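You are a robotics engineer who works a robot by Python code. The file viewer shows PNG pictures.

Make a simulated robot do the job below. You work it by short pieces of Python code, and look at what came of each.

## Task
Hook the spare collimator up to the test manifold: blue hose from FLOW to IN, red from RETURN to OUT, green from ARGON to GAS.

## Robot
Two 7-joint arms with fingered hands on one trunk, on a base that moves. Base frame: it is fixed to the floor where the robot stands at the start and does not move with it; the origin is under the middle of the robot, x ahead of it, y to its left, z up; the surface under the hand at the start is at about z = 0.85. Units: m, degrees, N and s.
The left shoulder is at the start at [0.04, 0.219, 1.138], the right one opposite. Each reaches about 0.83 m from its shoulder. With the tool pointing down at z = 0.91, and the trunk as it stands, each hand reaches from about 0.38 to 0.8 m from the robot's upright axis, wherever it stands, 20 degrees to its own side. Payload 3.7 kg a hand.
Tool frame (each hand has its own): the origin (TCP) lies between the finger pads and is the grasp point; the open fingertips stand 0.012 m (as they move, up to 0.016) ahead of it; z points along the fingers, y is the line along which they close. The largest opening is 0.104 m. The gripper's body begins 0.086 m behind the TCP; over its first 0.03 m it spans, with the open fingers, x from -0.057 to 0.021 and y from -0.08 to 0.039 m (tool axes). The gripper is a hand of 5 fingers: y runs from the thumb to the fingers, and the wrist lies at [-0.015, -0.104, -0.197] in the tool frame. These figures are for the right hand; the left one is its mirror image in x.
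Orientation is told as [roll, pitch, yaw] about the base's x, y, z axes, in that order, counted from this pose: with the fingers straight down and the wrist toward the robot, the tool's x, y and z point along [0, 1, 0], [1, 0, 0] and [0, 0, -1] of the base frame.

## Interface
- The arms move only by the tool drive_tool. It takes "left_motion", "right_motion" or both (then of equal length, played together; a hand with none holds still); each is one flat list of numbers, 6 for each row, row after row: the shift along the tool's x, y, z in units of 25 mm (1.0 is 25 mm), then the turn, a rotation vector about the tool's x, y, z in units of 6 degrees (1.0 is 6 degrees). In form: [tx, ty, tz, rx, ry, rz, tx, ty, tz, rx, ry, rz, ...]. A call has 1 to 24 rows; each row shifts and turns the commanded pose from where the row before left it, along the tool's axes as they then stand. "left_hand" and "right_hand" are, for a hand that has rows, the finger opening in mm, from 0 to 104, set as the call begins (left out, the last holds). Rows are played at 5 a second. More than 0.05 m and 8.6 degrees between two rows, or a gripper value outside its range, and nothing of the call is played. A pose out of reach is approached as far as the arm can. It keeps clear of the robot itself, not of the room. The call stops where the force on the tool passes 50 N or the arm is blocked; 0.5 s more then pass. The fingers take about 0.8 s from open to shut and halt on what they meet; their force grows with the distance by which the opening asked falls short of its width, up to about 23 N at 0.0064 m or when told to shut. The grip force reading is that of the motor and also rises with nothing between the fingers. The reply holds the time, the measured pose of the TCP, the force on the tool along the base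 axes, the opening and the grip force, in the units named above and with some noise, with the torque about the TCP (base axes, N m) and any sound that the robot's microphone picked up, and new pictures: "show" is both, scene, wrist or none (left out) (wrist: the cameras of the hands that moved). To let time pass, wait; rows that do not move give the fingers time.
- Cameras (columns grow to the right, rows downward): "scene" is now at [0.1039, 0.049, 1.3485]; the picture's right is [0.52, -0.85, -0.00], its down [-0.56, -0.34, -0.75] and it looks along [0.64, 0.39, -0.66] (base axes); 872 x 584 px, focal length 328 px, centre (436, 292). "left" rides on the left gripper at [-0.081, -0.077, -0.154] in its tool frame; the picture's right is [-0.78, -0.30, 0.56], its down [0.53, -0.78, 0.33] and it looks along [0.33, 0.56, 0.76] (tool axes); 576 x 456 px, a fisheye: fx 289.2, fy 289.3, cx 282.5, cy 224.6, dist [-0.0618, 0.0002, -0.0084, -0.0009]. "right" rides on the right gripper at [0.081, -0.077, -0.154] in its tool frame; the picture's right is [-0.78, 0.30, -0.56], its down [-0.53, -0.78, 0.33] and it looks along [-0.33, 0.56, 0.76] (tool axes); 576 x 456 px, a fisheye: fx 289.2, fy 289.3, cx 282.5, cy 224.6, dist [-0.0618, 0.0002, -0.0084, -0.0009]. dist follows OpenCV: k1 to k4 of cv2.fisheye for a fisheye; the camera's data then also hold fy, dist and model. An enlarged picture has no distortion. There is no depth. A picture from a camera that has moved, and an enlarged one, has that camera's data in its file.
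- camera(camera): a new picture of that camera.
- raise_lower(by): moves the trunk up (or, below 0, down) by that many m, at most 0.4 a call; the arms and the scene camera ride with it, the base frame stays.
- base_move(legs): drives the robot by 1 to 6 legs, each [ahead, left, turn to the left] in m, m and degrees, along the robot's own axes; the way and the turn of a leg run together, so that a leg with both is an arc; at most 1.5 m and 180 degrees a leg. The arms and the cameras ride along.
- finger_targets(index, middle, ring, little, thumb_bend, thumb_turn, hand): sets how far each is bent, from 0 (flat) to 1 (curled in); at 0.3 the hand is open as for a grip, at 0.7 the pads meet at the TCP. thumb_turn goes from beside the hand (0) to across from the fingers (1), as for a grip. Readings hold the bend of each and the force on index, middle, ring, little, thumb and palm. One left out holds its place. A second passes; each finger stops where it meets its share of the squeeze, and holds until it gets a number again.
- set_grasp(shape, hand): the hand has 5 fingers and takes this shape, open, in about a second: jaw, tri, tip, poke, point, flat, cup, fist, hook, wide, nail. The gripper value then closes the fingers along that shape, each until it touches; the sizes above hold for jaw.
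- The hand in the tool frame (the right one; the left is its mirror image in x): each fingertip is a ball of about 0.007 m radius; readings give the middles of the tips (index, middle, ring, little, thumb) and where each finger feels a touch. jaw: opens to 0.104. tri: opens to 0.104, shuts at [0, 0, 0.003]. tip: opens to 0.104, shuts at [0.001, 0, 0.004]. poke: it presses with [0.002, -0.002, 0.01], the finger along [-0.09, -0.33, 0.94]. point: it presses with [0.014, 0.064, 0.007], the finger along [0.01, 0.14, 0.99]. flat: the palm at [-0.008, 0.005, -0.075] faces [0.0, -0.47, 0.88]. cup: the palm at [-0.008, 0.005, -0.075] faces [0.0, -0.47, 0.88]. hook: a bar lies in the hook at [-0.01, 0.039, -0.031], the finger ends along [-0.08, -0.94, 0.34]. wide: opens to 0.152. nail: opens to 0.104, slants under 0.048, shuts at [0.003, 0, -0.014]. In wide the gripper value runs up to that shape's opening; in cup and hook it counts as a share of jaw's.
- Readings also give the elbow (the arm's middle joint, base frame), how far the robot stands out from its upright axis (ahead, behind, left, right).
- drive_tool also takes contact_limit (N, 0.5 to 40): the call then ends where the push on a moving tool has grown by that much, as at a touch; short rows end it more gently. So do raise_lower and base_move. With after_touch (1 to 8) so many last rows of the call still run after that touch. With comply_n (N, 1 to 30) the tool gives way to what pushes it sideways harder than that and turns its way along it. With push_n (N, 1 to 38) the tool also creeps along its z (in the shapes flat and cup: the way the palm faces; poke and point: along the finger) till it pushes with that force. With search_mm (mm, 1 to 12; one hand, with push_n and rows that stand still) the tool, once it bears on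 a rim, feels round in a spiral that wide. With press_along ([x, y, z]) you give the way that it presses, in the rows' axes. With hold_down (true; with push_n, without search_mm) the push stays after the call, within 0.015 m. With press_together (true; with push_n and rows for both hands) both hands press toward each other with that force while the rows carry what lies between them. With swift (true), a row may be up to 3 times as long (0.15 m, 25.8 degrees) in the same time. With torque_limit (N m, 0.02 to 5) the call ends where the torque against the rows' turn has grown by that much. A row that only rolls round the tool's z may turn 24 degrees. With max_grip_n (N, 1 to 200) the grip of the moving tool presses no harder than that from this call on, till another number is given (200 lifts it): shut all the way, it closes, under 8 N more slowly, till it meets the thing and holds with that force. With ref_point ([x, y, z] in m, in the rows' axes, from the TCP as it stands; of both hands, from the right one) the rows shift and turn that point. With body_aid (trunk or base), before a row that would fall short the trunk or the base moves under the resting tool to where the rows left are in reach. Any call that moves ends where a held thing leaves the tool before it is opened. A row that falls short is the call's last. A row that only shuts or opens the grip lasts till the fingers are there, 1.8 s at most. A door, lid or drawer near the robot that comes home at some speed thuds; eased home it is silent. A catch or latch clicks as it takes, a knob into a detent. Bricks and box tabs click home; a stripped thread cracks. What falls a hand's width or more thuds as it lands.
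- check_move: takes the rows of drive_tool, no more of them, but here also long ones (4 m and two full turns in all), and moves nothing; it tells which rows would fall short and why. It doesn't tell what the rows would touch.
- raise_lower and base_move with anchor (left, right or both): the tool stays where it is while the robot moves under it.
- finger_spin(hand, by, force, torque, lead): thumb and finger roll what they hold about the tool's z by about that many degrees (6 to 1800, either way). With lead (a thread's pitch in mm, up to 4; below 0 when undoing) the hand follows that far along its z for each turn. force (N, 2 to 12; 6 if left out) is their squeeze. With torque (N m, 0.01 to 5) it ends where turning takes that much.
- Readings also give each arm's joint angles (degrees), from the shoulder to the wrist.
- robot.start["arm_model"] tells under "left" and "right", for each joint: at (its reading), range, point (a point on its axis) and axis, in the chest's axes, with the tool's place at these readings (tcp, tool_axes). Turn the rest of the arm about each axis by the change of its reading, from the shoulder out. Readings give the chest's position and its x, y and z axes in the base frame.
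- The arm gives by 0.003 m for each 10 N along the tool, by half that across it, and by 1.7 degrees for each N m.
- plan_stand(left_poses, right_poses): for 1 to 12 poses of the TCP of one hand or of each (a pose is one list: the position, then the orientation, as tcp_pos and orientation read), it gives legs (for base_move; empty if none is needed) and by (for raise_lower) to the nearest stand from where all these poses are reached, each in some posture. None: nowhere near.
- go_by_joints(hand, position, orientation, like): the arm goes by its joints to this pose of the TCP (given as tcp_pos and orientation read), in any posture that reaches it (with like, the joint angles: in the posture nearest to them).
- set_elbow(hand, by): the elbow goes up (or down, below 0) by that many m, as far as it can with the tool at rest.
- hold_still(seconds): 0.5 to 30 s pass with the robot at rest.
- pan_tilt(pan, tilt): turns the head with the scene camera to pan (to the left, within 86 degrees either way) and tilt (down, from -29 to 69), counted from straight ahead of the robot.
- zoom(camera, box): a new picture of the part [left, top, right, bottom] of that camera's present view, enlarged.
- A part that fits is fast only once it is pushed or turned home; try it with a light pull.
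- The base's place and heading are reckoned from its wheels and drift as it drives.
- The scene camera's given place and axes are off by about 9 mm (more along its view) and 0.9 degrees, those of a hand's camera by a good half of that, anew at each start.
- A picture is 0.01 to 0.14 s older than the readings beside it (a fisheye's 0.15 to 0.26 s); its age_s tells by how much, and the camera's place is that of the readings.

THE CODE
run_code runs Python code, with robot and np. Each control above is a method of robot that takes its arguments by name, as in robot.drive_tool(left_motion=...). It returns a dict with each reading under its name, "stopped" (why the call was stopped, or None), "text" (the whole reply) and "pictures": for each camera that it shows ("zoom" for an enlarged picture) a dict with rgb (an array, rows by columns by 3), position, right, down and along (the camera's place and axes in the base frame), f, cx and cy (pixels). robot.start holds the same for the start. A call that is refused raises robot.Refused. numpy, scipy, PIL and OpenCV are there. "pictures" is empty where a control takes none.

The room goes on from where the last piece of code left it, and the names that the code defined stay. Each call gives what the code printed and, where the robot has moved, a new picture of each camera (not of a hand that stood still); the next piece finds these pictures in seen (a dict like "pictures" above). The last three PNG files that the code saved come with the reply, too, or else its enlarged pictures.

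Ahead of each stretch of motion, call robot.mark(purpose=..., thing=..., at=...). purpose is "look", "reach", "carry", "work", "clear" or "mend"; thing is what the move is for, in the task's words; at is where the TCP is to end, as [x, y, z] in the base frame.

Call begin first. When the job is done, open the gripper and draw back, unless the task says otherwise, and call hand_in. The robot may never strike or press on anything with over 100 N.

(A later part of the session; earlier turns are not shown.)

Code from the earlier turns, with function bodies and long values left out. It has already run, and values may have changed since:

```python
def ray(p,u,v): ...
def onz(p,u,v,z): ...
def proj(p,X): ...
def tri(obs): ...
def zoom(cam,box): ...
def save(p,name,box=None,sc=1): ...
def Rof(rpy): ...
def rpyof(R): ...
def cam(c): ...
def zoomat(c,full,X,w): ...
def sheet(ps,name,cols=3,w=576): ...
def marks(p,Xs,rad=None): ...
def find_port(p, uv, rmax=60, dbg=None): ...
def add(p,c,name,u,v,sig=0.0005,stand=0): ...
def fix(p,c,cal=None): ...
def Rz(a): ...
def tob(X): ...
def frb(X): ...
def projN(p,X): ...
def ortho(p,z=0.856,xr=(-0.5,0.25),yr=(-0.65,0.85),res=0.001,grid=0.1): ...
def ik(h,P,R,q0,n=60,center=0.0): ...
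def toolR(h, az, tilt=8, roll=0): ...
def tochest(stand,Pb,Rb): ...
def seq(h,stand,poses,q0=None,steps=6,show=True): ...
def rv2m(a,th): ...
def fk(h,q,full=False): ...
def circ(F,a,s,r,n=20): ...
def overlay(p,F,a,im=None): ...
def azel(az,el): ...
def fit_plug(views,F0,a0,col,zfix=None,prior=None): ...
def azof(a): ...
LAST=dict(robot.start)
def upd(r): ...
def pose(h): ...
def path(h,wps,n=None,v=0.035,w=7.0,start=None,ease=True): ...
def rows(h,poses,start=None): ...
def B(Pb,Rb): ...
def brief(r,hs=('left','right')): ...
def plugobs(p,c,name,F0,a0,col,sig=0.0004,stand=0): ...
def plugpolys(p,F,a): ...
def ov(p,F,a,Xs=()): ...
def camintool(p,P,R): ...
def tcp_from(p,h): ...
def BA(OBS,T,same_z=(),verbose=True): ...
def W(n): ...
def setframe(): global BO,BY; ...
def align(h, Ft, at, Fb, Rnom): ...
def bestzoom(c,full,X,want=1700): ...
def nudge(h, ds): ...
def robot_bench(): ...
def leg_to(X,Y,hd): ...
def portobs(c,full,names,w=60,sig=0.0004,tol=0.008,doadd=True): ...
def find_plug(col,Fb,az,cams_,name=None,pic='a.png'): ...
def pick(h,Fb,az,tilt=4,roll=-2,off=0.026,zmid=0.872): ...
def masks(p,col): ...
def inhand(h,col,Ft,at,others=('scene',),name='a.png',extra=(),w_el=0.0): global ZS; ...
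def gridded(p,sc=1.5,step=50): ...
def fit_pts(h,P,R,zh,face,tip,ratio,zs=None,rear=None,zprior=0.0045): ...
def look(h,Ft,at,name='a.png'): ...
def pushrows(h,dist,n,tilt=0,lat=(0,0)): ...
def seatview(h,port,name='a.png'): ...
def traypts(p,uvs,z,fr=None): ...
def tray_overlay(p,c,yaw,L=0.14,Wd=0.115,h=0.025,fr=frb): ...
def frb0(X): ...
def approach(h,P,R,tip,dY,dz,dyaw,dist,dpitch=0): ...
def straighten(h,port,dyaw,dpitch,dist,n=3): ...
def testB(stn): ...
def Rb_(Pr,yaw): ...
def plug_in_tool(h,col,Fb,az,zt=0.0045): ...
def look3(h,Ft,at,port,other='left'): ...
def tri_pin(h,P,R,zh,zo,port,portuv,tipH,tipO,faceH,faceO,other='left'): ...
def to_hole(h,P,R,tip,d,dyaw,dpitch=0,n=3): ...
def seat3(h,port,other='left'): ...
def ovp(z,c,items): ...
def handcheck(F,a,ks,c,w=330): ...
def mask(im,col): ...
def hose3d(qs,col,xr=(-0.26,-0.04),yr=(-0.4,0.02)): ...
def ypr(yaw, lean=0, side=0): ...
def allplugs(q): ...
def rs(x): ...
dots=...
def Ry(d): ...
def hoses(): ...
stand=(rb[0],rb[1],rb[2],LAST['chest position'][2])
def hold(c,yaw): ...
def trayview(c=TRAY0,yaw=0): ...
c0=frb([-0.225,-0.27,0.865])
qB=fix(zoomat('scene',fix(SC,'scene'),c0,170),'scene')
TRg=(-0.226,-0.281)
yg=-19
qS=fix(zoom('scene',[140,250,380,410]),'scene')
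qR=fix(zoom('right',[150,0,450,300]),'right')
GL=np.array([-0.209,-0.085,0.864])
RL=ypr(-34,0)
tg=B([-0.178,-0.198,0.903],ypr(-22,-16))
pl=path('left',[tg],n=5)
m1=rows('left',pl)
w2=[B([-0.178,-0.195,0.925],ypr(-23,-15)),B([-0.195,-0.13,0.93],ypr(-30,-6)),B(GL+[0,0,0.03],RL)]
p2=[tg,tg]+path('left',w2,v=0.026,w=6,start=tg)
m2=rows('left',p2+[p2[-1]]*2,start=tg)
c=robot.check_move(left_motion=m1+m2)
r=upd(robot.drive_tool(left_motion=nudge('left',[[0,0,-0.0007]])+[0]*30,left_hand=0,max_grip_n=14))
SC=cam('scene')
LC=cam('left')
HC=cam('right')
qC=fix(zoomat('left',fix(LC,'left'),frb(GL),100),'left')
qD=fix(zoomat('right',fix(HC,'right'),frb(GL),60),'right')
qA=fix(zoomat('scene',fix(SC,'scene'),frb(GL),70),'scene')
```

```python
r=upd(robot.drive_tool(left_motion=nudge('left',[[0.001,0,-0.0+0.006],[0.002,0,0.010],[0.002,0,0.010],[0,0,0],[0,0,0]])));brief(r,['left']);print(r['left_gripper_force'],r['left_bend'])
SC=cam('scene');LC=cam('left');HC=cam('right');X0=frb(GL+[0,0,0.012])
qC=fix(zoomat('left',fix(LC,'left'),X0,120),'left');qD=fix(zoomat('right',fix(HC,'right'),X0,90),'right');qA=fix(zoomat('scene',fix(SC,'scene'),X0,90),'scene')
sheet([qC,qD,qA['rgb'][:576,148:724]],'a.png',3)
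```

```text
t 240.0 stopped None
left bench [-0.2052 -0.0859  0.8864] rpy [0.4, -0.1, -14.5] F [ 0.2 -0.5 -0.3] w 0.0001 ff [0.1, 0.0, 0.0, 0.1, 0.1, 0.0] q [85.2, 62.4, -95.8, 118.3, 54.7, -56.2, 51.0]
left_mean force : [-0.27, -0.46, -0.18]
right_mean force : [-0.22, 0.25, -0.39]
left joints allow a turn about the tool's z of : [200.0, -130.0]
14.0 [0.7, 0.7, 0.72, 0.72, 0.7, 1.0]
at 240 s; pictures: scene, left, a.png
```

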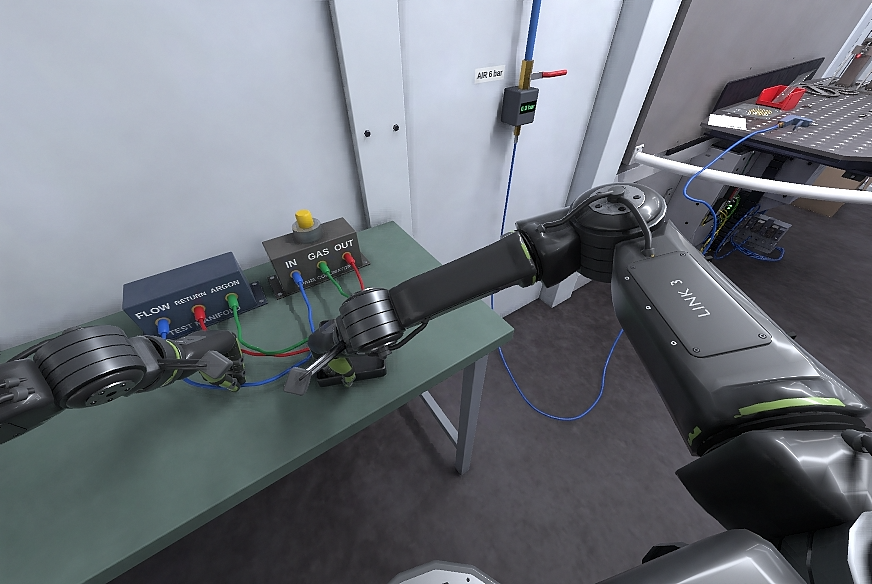

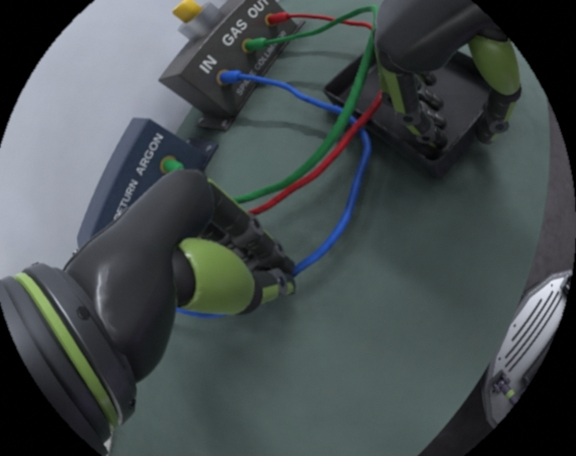

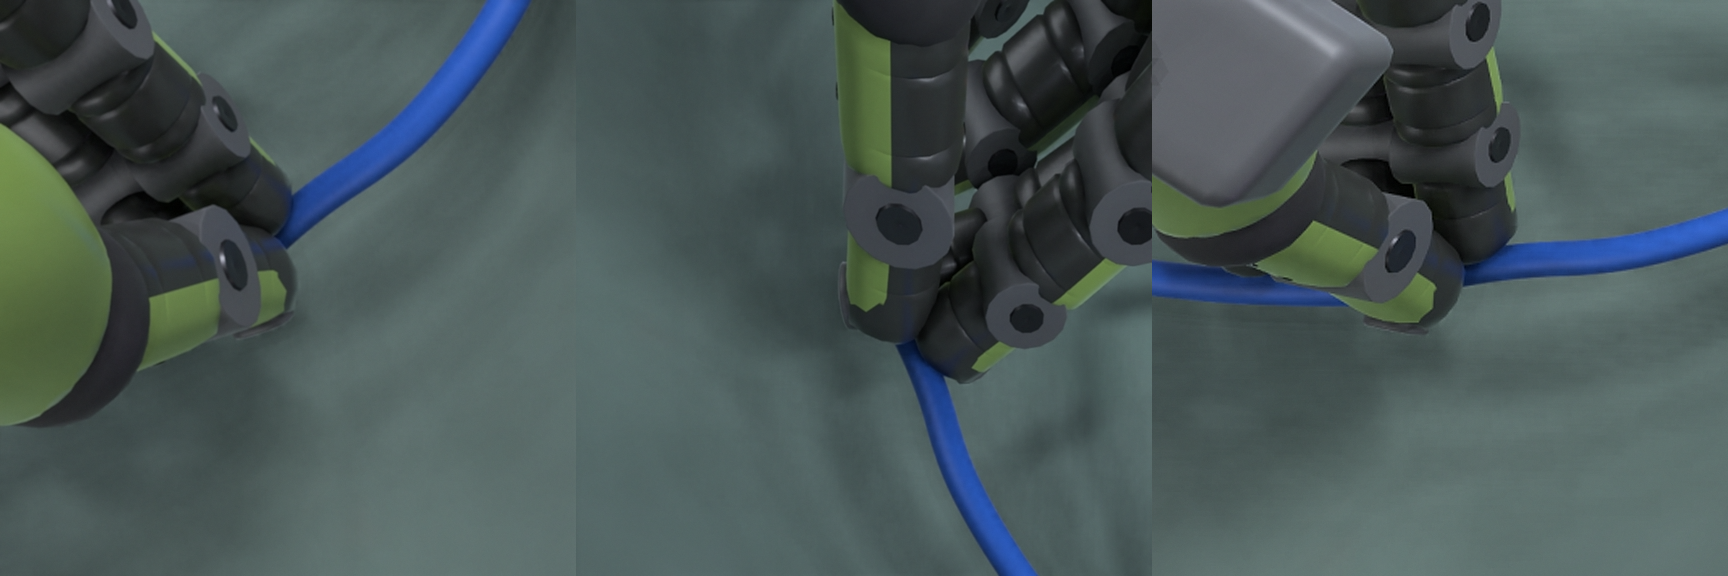

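```python
tg=B([-0.168,-0.115,0.975],ypr(-30,-20))
pl=path('left',[B([-0.195,-0.097,0.925],ypr(-32,-8)),tg],n=7)
ml=rows('left',pl+[tg]*2)
c=robot.check_move(left_motion=ml);print(c['text'])
if 'every row is in reach' in c['text']:
    robot.mark(purpose='mend',thing='blue loop: lift it over the black tray',at=[float(x) for x in np.round(tg[0],3)])
    r=upd(robot.drive_tool(left_motion=ml));brief(r)
qA,qD,qC=hoses();sheet([qA,qD],'a.png',2)
for col in ('blue','red','green'):
  for qs in ([qC,qD],[qA,qC]):
    Hh=hose3d(qs,col)
    print(col,[ (round(float(y),2),np.round(np.median(Hh[(abs(Hh[:,1]-y)<0.003)&(Hh[:,0]<-0.12)],0)[[0,2]],3).tolist()) for y in np.arange(-0.13,-0.38,-0.02) if ((abs(Hh[:,1]-y)<0.003)&(Hh[:,0]<-0.12)).any()])
TRg=(-0.226,-0.272);yg=-20
c0=frb([-0.225,-0.27,0.865]);SC=cam('scene');LC=cam('left');HC=cam('right')
qB=fix(zoomat('scene',fix(SC,'scene'),c0,170),'scene');qC=fix(zoomat('left',fix(LC,'left'),c0,220),'left');qD=fix(zoomat('right',fix(HC,'right'),c0,300),'right')
sheet([tray_overlay(qB,TRg,yg,0.138,0.112,0.024)[:576,148:724],tray_overlay(qC,TRg,yg,0.138,0.112,0.024),tray_overlay(qD,TRg,yg,0.138,0.112,0.024)],'b.png',3)
```

```text
every row is in reach
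left fingertips at the last pose, as now bent (base frame): [[0.527, -0.156, 0.97], [0.527, -0.141, 0.969], [0.53, -0.124, 0.976], [0.538, -0.111, 0.986], [0.518, -0.149, 0.974]]
t 242.3 stopped None
left bench [-0.1646 -0.1146  0.9755] rpy [-0.1, 20.0, -10.5] F [-0.   0.9  0.1] w 0.0001 ff [0.0, 0.1, 0.1, 0.0, 0.1, 0.1] q [98.8, 43.5, -92.3, 90.1, 86.6, -79.8, 35.4]
right bench [-0.2771 -0.2327  0.8707] rpy [0.2, 0.0, 36.9] F [-0.5 -0.7 -0.4] w 0.0219 ff [0.0, 0.0, 0.0, 0.0, 0.1, 0.1] q [94.2, 17.4, -108.1, 106.1, -127.0, 54.0, -110.3]
left_mean force : [0.0, -0.19, -0.03]
right_mean force : [-0.02, 0.32, -0.35]
left joints allow a turn about the tool's z of : [100.0, -120.0]
blue [(-0.21, [-0.192, 0.965]), (-0.23, [-0.138, 0.919])]
blue [(-0.13, [-0.222, 0.857]), (-0.15, [-0.222, 0.857]), (-0.23, [-0.156, 0.887])]
red [(-0.17, [-0.184, 0.875]), (-0.19, [-0.19, 0.875]), (-0.21, [-0.196, 0.877]), (-0.27, [-0.202, 0.966])]
red [(-0.17, [-0.184, 0.877]), (-0.19, [-0.192, 0.876])]
green [(-0.15, [-0.187, 0.957]), (-0.17, [-0.212, 0.916]), (-0.19, [-0.222, 0.927]), (-0.21, [-0.224, 0.931]), (-0.23, [-0.228, 0.975])]
green [(-0.15, [-0.19, 0.905]), (-0.17, [-0.212, 0.916]), (-0.19, [-0.222, 0.925]), (-0.21, [-0.225, 0.932]), (-0.31, [-0.149, 0.919])]
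at 251 s; pictures: scene, left, a.png, b.png
```

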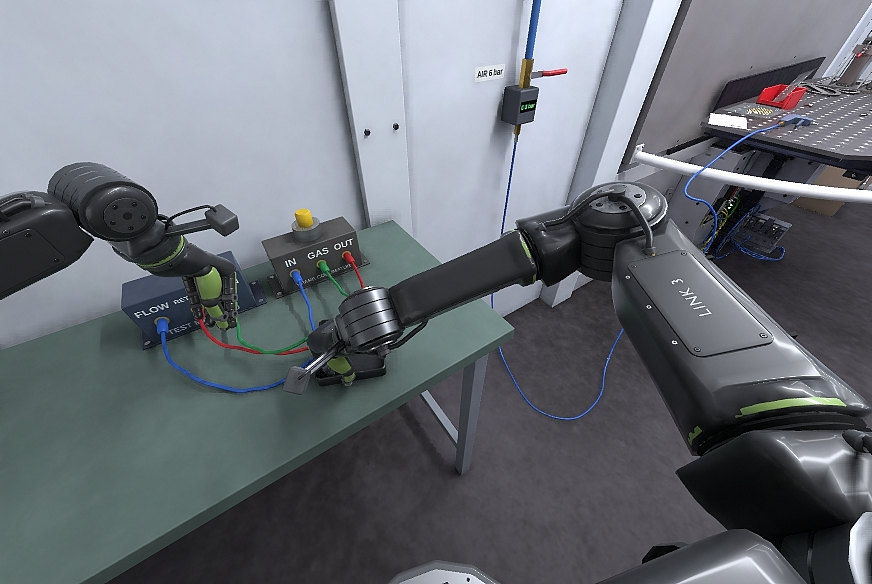

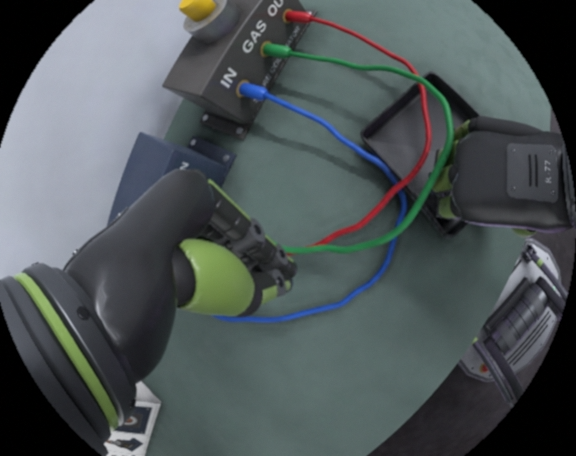

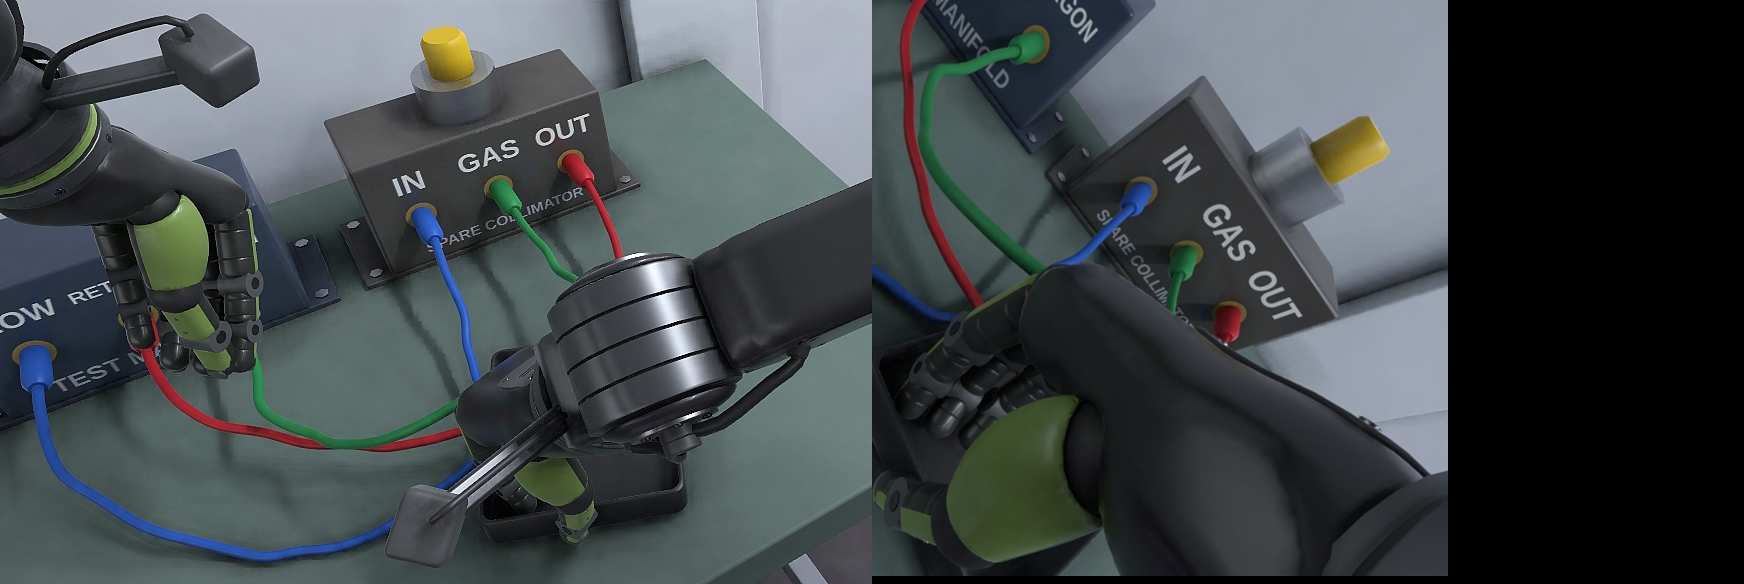

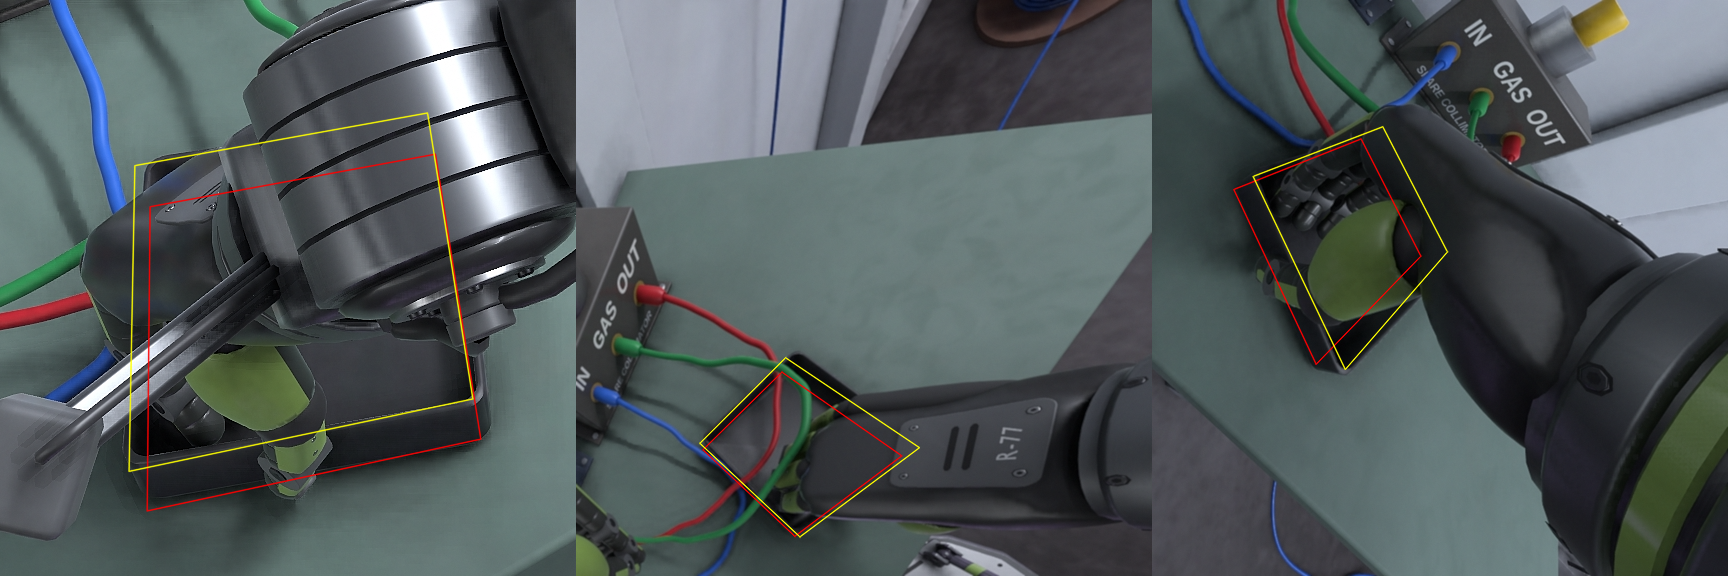

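```python
SC=cam('scene');LC=cam('left');c0=frb([-0.12,-0.24,0.88])
qA=fix(zoomat('scene',fix(SC,'scene'),c0,110),'scene');qC=fix(zoomat('left',fix(LC,'left'),c0,200),'left')
Hb=hose3d([qA,qC],'blue',xr=(-0.22,-0.04),yr=(-0.28,-0.18))
for x in np.arange(-0.06,-0.2,-0.015):
    s=Hb[(abs(Hb[:,0]-x)<0.003)];print(np.round(np.median(s,0),3) if len(s) else None,len(s))
TRg=(-0.2255,-0.2755);yg=-20
sheet([tray_overlay(qA,TRg,yg,0.138,0.112,0.024),tray_overlay(qC,TRg,yg,0.138,0.112,0.024)],'a.png',2)
print(np.round(np.array([TRg[0],TRg[1],0])+Rz(np.radians(yg))@[0.069,0.056,0],3))
```

```text
[-0.06  -0.244  0.913] 195
[-0.076 -0.244  0.905] 163
[-0.09  -0.244  0.899] 127
[-0.106 -0.242  0.899] 123
[-0.12  -0.24   0.887] 106
[-0.136 -0.236  0.881] 91
[-0.15  -0.232  0.883] 96
[-0.166 -0.23   0.889] 43
[-0.178 -0.228  0.898] 4
None 0
[-0.142 -0.246  0.   ]
at 255 s; pictures: a.png
```

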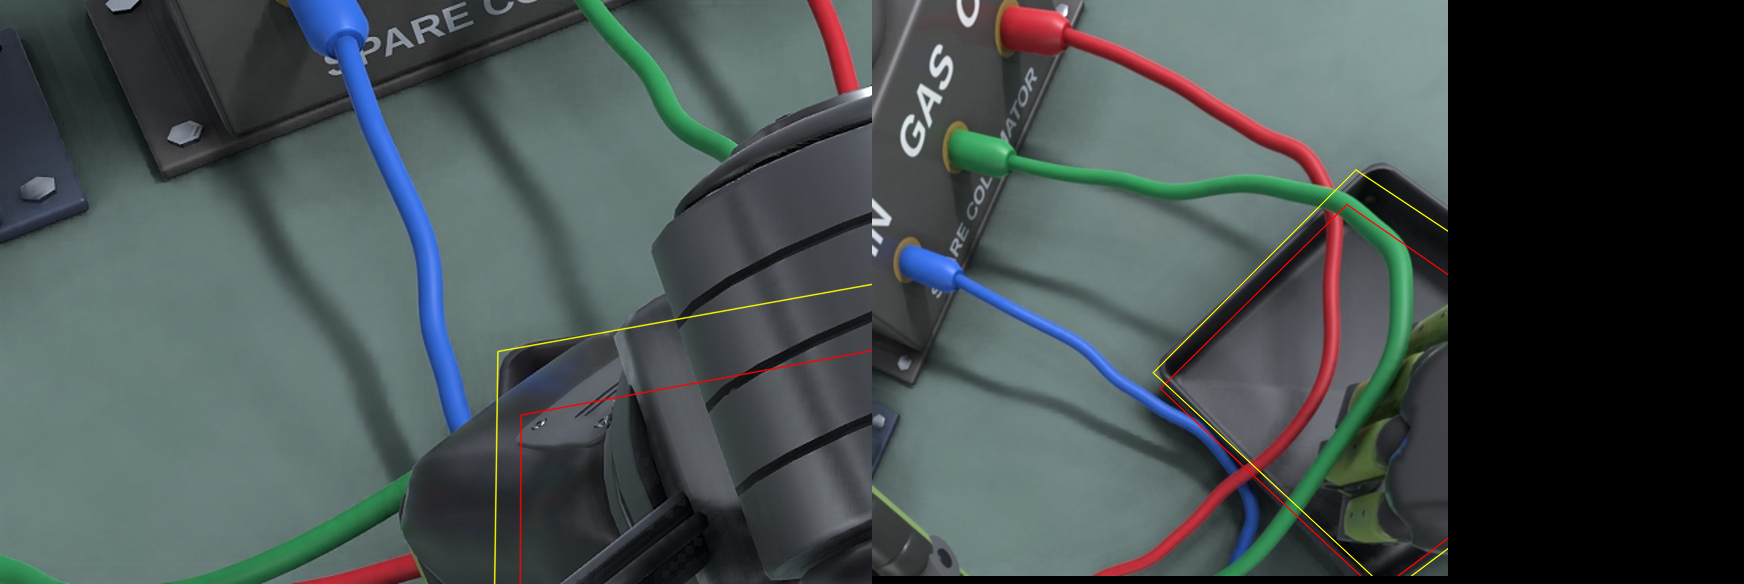

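```python
zp=lambda x: np.interp(x,[-0.18,-0.16,-0.14,-0.12,-0.10,-0.08,-0.05],[0.86,0.865,0.87,0.876,0.883,0.889,0.899])
def onprof(q,u,v):
    z=0.88
    for _ in range(6): X=tob(onz(q,u,v,z));z=zp(X[0])
    return np.round(X,4)
print([onprof(qA,*uv) for uv in [(385,170),(421,245),(432,320),(459,420)]])
print([onprof(qC,u-872,v) for u,v in [(1030,318),(1083,344),(1120,383),(1165,410),(1205,432)]])
GL=np.array([-0.122,-0.2365,0.8695]);RL=ypr(-96,4)
for nm,yaw in (('a',-96),('b',-88)):
    o=seq('left',stand,[('over',GL+[0,0,0.05],ypr(yaw,4)),('grasp',GL,ypr(yaw,4)),('lift',[-0.102,-0.243,0.946],Ry(22)@ypr(yaw+4,8))],LAST['left_joint angles'])
```

```text
[array([-0.0764, -0.2427,  0.8903]), array([-0.1004, -0.2422,  0.8829]), array([-0.1204, -0.2365,  0.8759]), array([-0.1488, -0.2317,  0.8678])]
[array([-0.0759, -0.247 ,  0.8904]), array([-0.1041, -0.2464,  0.8816]), array([-0.1278, -0.2373,  0.8737]), array([-0.1524, -0.2347,  0.8669]), array([-0.1735, -0.2331,  0.8616])]
over       err 0.000 margin  47.2 [ 81.  26. -77.  55. 111. -68. -56.] elbow [-0.31  0.08  1.1 ]
grasp      err 0.000 margin  47.6 [ 77.  25. -77.  53. 111. -64. -60.] elbow [-0.32  0.07  1.07]
lift       err 0.024 margin   0.0 [ 87.   4. -72.   2. 122. -92. -66.] elbow [-0.32 -0.04  1.13]
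over       err 0.000 margin  51.9 [ 81.  29. -78.  62. 107. -61. -44.] elbow [-0.31  0.09  1.1 ]
grasp      err 0.000 margin  51.0 [ 77.  28. -79.  60. 107. -58. -48.] elbow [-0.32  0.09  1.07]
lift       err 0.006 margin   0.8 [ 87.   4. -73.   3. 120. -88. -60.] elbow [-0.32 -0.04  1.13]
at 255 s; pictures: none, as the robot has not moved
```

```python
GL=np.array([-0.121,-0.2385,0.869]);RL=ypr(-90,4)
LIFT=B([-0.101,-0.243,0.948],Ry(18)@ypr(-80,8))
o=seq('left',stand,[('grasp',GL,RL),('lift',[-0.101,-0.243,0.948],Ry(18)@ypr(-80,8))],LAST['left_joint angles'])
pl=path('left',[B([-0.135,-0.19,0.965],ypr(-66,-4)),B(GL+[0,0.002,0.055],ypr(-87,3)),B(GL+[0,0,0.025],RL),B(GL,RL)],v=0.022,w=7.5)
ml=rows('left',pl+[pl[-1]]*2);print(len(ml)/6)
c=robot.check_move(left_motion=ml);print(c['text'])
if 'every row is in reach' in c['text']:
    robot.mark(purpose='mend',thing='blue loop: take it by its raised leg to lift it over the black tray',at=[float(x) for x in np.round(frb(GL),3)])
    r=upd(robot.drive_tool(left_motion=ml,left_hand=27));brief(r)
    SC=cam('scene');LC=cam('left');HC=cam('right');X0=frb(GL+[0,0,0.005])
    qC=fix(zoomat('left',fix(LC,'left'),X0,160),'left');qA=fix(zoomat('scene',fix(SC,'scene'),X0,90),'scene')
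    sheet([qC,qA['rgb'][:576,148:724]],'a.png',2)
```

```text
grasp      err 0.000 margin  49.7 [ 77.  27. -79.  58. 108. -59. -51.] elbow [-0.32  0.08  1.07]
lift       err 0.000 margin  30.5 [ 85.  17. -75.  32. 117. -76. -45.] elbow [-0.31  0.03  1.11]
15.0
every row is in reach
left fingertips at the last pose, as now bent (base frame): [[0.601, -0.258, 0.865], [0.618, -0.254, 0.864], [0.634, -0.248, 0.869], [0.648, -0.245, 0.881], [0.608, -0.252, 0.867]]
t 260.2 stopped None
left bench [-0.1233 -0.2394  0.8683] rpy [-0.5, -3.8, -70.6] F [ 0.4  0.2 -1.1] w 0.0263 ff [0.0, 0.1, 0.0, 0.1, 0.0, 0.0] q [73.6, 27.9, -75.3, 60.6, 104.2, -59.4, -49.7]
right bench [-0.2772 -0.233   0.8708] rpy [0.2, 0.0, 36.9] F [ 0.2 -0.7 -0.1] w 0.0219 ff [0.0, 0.1, 0.1, 0.1, 0.0, 0.1] q [93.2, 17.2, -108.6, 105.8, -128.4, 53.7, -109.8]
left_mean force : [-0.19, -0.16, -0.55]
right_mean force : [-0.27, -0.06, 0.2]
left joints allow a turn about the tool's z of : [30.0, -170.0]
at 260 s; pictures: scene, left, a.png
```

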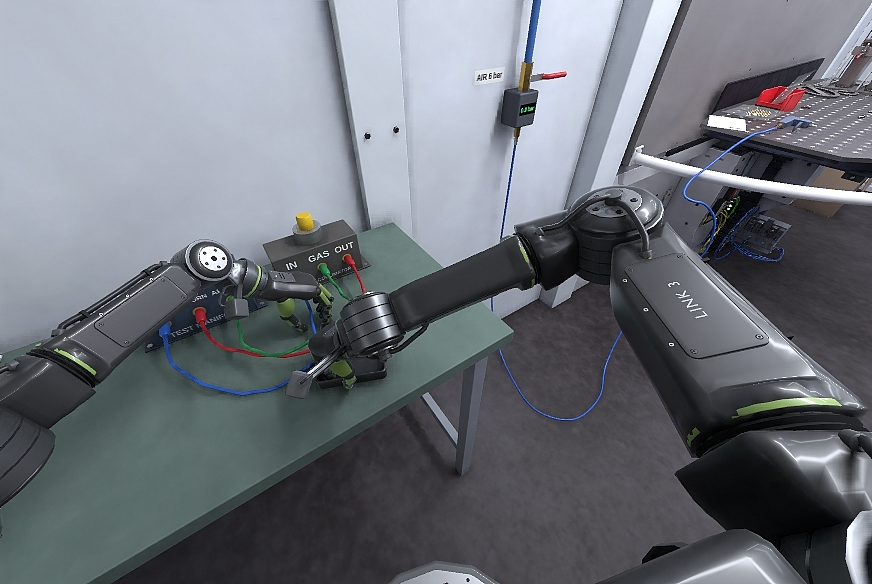

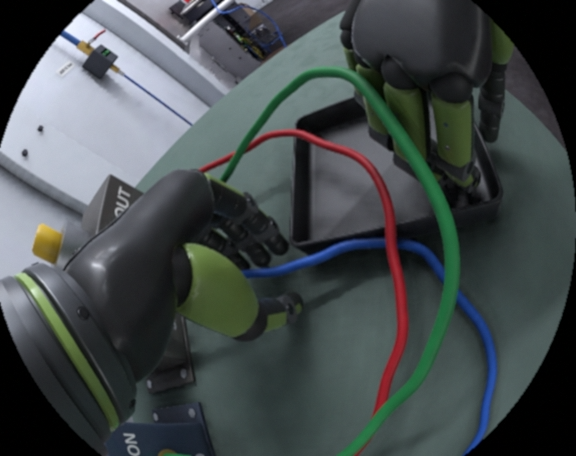

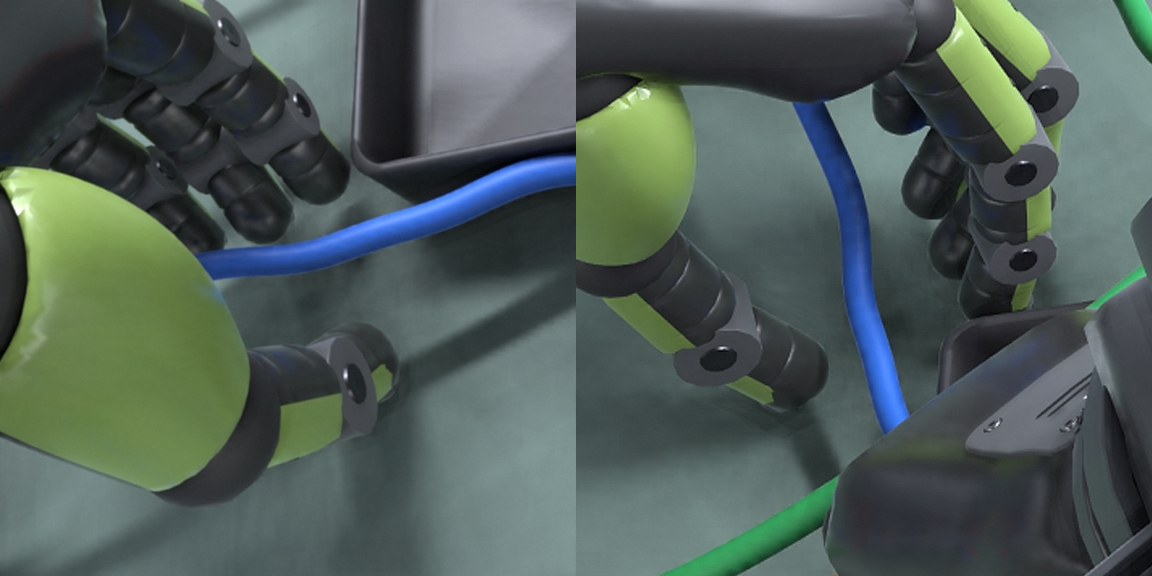

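```python
r=upd(robot.finger_targets(index=0.76,middle=0.76,thumb_bend=0.76,hand='left'));brief(r,['left']);print(r['left_gripper_force'],r['left_bend'],r['left_fingertips'])
r2=None
SC=cam('scene');LC=cam('left');X0=frb(GL+[0,0,0.005])
qC=fix(zoomat('left',fix(LC,'left'),X0,160),'left');qA=fix(zoomat('scene',fix(SC,'scene'),X0,90),'scene')
sheet([qC,qA['rgb'][:576,148:724]],'a.png',2)
```

```text
t 261.5 stopped None
left bench [-0.1228 -0.239   0.8686] rpy [-0.2, -3.9, -70.6] F [-0.9 -0.   0.3] w 0.0 ff [0.0, 0.1, 0.0, 0.1, 0.1, 0.0] q [73.7, 27.9, -75.3, 60.6, 104.2, -59.4, -49.7]
left_mean force : [-0.1, 0.28, -0.2]
right_mean force : [-0.09, -0.11, -0.15]
0.0 [0.71, 0.75, 0.6, 0.59, 0.74, 1.0] [[-0.0063, 0.0062, 0.0011], [0.0101, -0.0021, -0.0063], [0.0282, 0.0209, 0.0001], [0.0429, 0.0226, -0.0122], [-0.0011, -0.0029, 0.0003]]
at 261 s; pictures: scene, left, a.png
```

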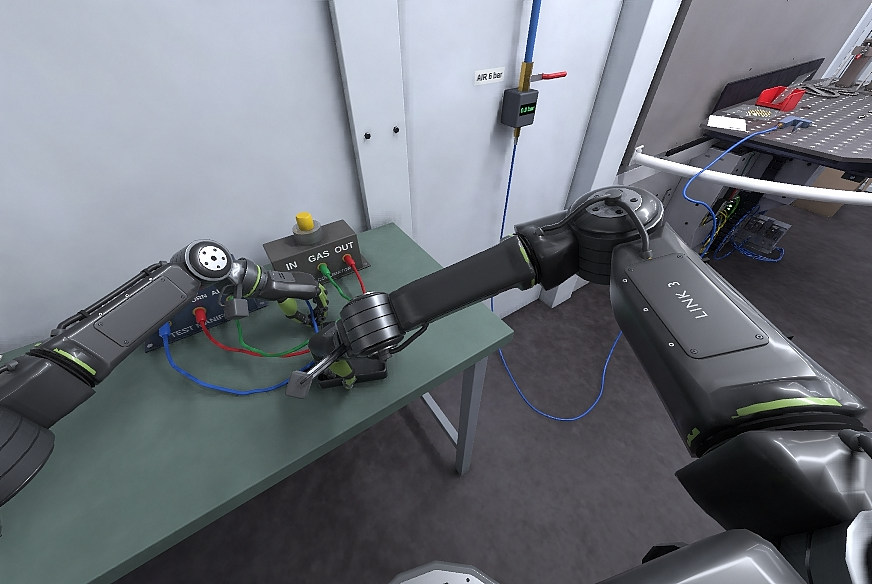

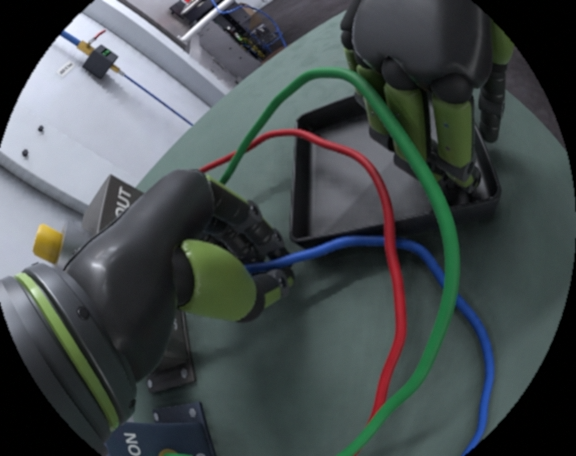

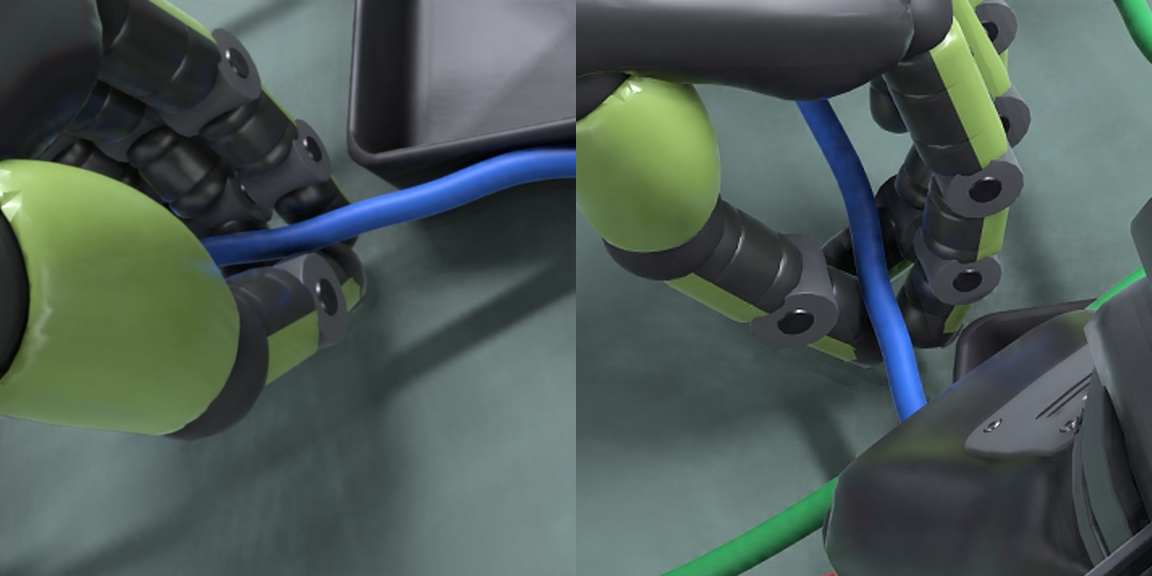

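```python
tg=B([-0.133,-0.242,0.957],Ry(10)@ypr(-85,5))
pl=path('left',[tg],n=7)
ml=rows('left',pl+[tg]*2)
c=robot.check_move(left_motion=ml);print(c['text'])
if 'every row is in reach' in c['text']:
    robot.mark(purpose='mend',thing='blue loop: lift it over the black tray',at=[float(x) for x in np.round(tg[0],3)])
    r=upd(robot.drive_tool(left_motion=ml,contact_limit=4));brief(r);print(r['left_bend'])
SC=cam('scene');LC=cam('left');HC=cam('right')
qA=fix(zoom('scene',[150,200,450,400]),'scene');qD=fix(zoomat('right',fix(HC,'right'),frb([-0.18,-0.19,0.9]),240),'right')
sheet([qA,qD],'a.png',2)
```

```text
every row is in reach
left fingertips at the last pose, as now bent (base frame): [[0.595, -0.269, 0.957], [0.606, -0.254, 0.961], [0.631, -0.268, 0.954], [0.647, -0.262, 0.963], [0.594, -0.258, 0.956]]
t 263.2 stopped stopped in row 3 (left hand): the held thing left the tool; the commanded pose is now the measured one
left bench [-0.1249 -0.2388  0.892 ] rpy [-2.7, -4.0, -69.0] F [1.7 0.1 0.1] w 0.0 ff [0.1, 0.0, 0.0, 0.0, 0.0, 0.0] q [75.5, 28.2, -74.3, 61.2, 104.8, -62.3, -45.9]
right bench [-0.2772 -0.2329  0.8707] rpy [0.2, 0.0, 36.9] F [ 0.9  0.  -0.4] w 0.0219 ff [0.0, 0.0, 0.0, 0.0, 0.0, 0.0] q [93.2, 17.2, -108.6, 105.8, -128.4, 53.7, -109.8]
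left joints allow a turn about the tool's z of : [30.0, -170.0]
stopped in row 3 (left hand) : the held thing left the tool; the commanded pose is now the measured one
[0.71, 0.76, 0.6, 0.59, 0.73, 1.0]
at 263 s; pictures: scene, left, a.png
```

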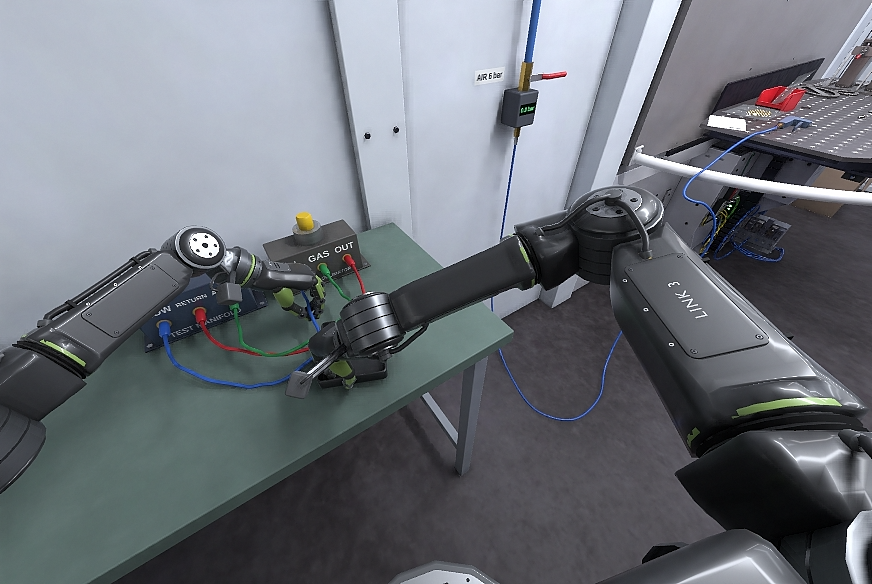

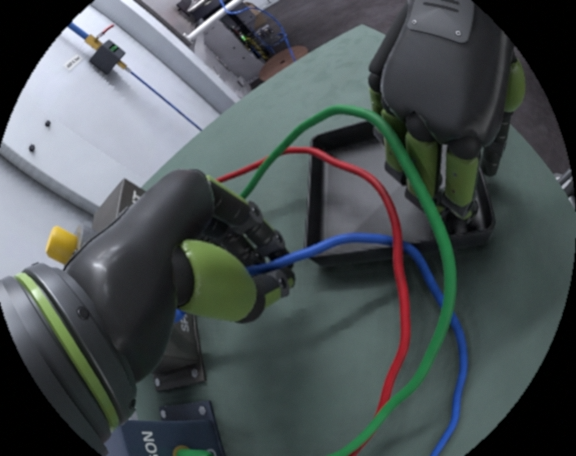

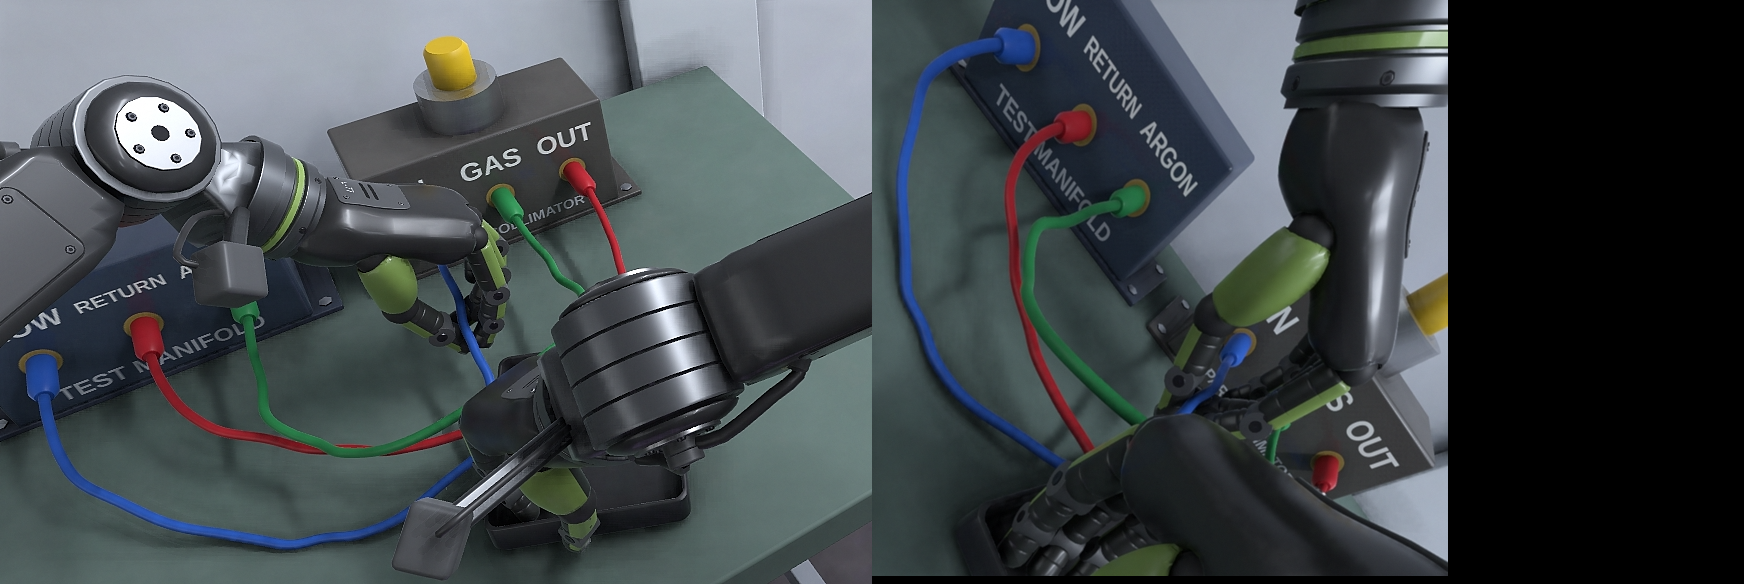

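```python
pl=path('left',[tg],n=6)
r=upd(robot.drive_tool(left_motion=rows('left',pl+[tg]*2),contact_limit=4));brief(r);print(r['left_bend'])
SC=cam('scene');LC=cam('left');HC=cam('right')
qA=fix(zoom('scene',[150,200,450,400]),'scene');qD=fix(zoomat('right',fix(HC,'right'),frb([-0.18,-0.19,0.9]),240),'right')
sheet([qA,qD],'a.png',2)
```

```text
t 266.3 stopped None
left bench [-0.1337 -0.2422  0.9577] rpy [-9.7, -4.2, -64.9] F [ 0.8 -1.2 -1.3] w 0.0 ff [0.0, 0.1, 0.0, 0.1, 0.1, 0.0] q [80.7, 27.6, -71.6, 60.2, 107.6, -69.7, -36.9]
right bench [-0.2772 -0.2329  0.8707] rpy [0.2, 0.0, 36.9] F [-0.2  1.2 -0.3] w 0.0219 ff [0.1, 0.1, 0.0, 0.0, 0.0, 0.1] q [93.2, 17.2, -108.6, 105.8, -128.4, 53.7, -109.8]
left_mean force : [0.52, 0.09, -0.82]
right_mean force : [-0.34, -0.12, -0.2]
left joints allow a turn about the tool's z of : [30.0, -160.0]
[0.71, 0.76, 0.6, 0.59, 0.73, 1.0]
at 266 s; pictures: scene, left, a.png
```

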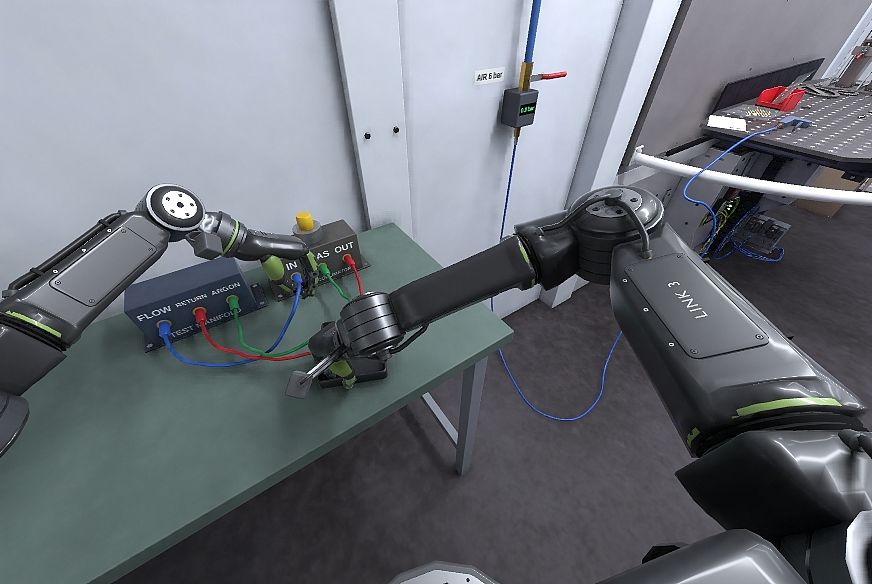

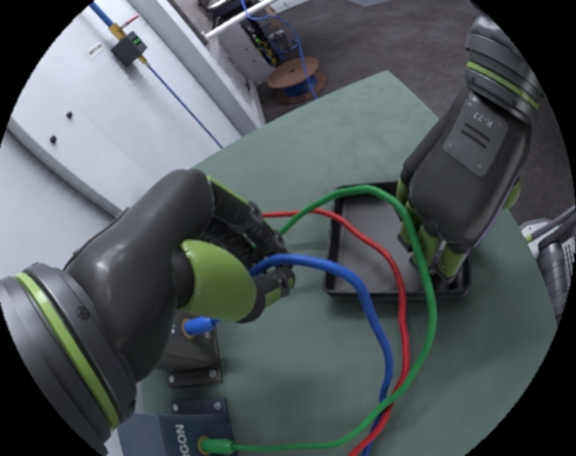

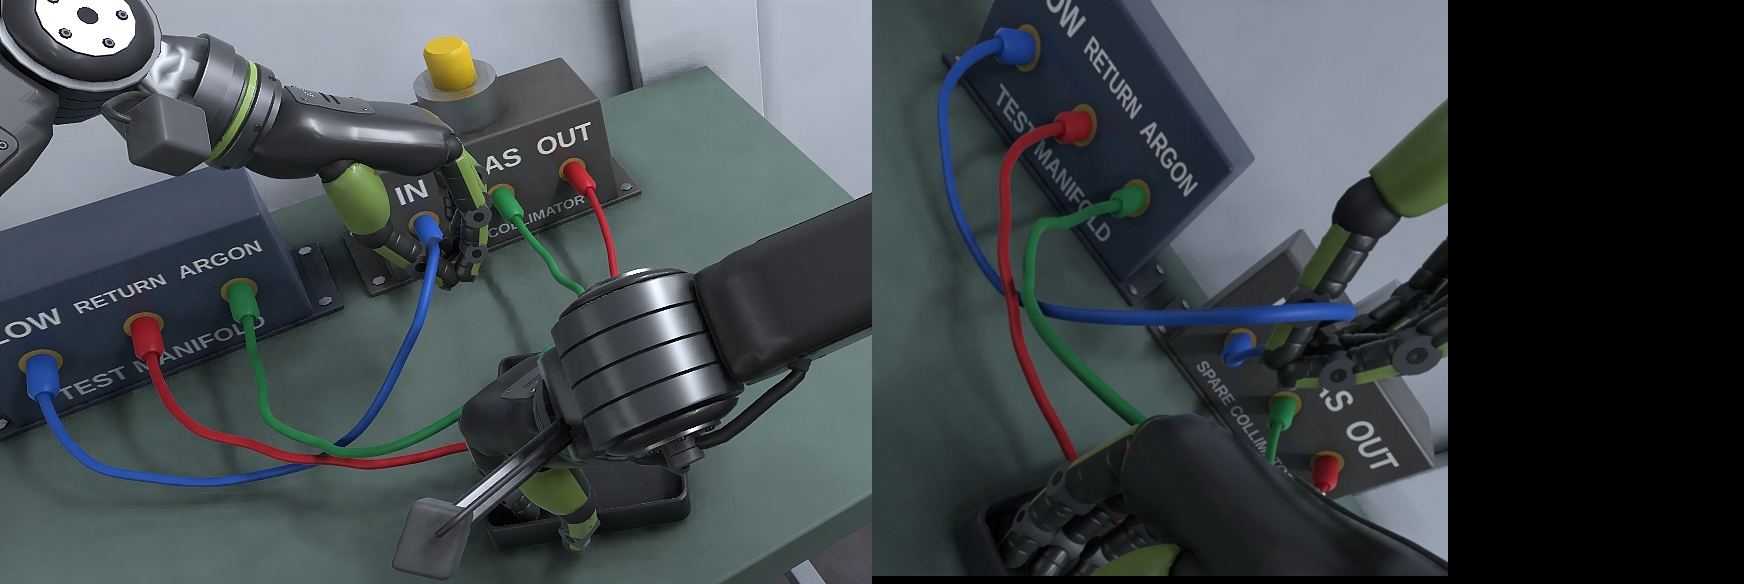

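```python
tgR=B([-0.289,-0.2545,0.871],ypr(-13))
pr=path('right',[tgR],n=6)
mr=rows('right',pr);c=robot.check_move(right_motion=mr);print(c['text'])
if 'every row is in reach' in c['text']:
    robot.mark(purpose='mend',thing='black tray back to its first place, under the hoses',at=[float(x) for x in np.round(frb([-0.274,-0.23,0.871]),3)])
    r=upd(robot.drive_tool(right_motion=mr,right_hand=26));brief(r,['right'])
    r=upd(robot.drive_tool(right_motion=[0]*30,right_hand=0,max_grip_n=14));brief(r)
trayview((-0.2255,-0.2755),-20)
```

```text
every row is in reach
right fingertips at the last pose, as now bent (base frame): [[0.472, -0.316, 0.867], [0.474, -0.333, 0.867], [0.477, -0.35, 0.871], [0.48, -0.364, 0.883], [0.436, -0.326, 0.868]]
t 267.8 stopped None
right bench [-0.2899 -0.2535  0.8713] rpy [0.0, 0.2, 6.4] F [-0.9 -0.4 -0.8] w 0.0256 ff [0.1, 0.1, 0.0, 0.0, 0.0, 0.1] q [91.2, 13.3, -106.3, 108.6, -132.1, 78.2, -80.0]
right joints allow a turn about the tool's z of : [290.0, -60.0]
t 270.2 stopped None
left bench [-0.1337 -0.2422  0.9577] rpy [-9.7, -4.2, -64.9] F [-0.9  1.2 -0.5] w 0.0 ff [0.0, 0.0, 0.0, 0.1, 0.0, 0.0] q [80.7, 27.6, -71.6, 60.3, 107.6, -69.7, -36.9]
right bench [-0.2898 -0.2535  0.8713] rpy [-0.2, 0.1, 6.6] F [-0.4 -1.1 -0.2] w 0.0003 ff [9.0, 1.4, 2.3, 0.1, 12.8, 0.0] q [91.2, 13.3, -106.3, 108.6, -132.1, 78.1, -80.1]
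left_mean force : [0.08, -0.08, -0.63]
right_mean force : [-0.01, -0.04, 0.26]
right_touch : [[0.0086, 0.0005, 0.0048], [-0.0098, -0.002, 0.0032], [-0.0272, -0.0049, 0.0002], None, [0.0009, -0.0039, 0.0034]]
right joints allow a turn about the tool's z of : [290.0, -60.0]
at 270 s; pictures: scene, right, a.png
```

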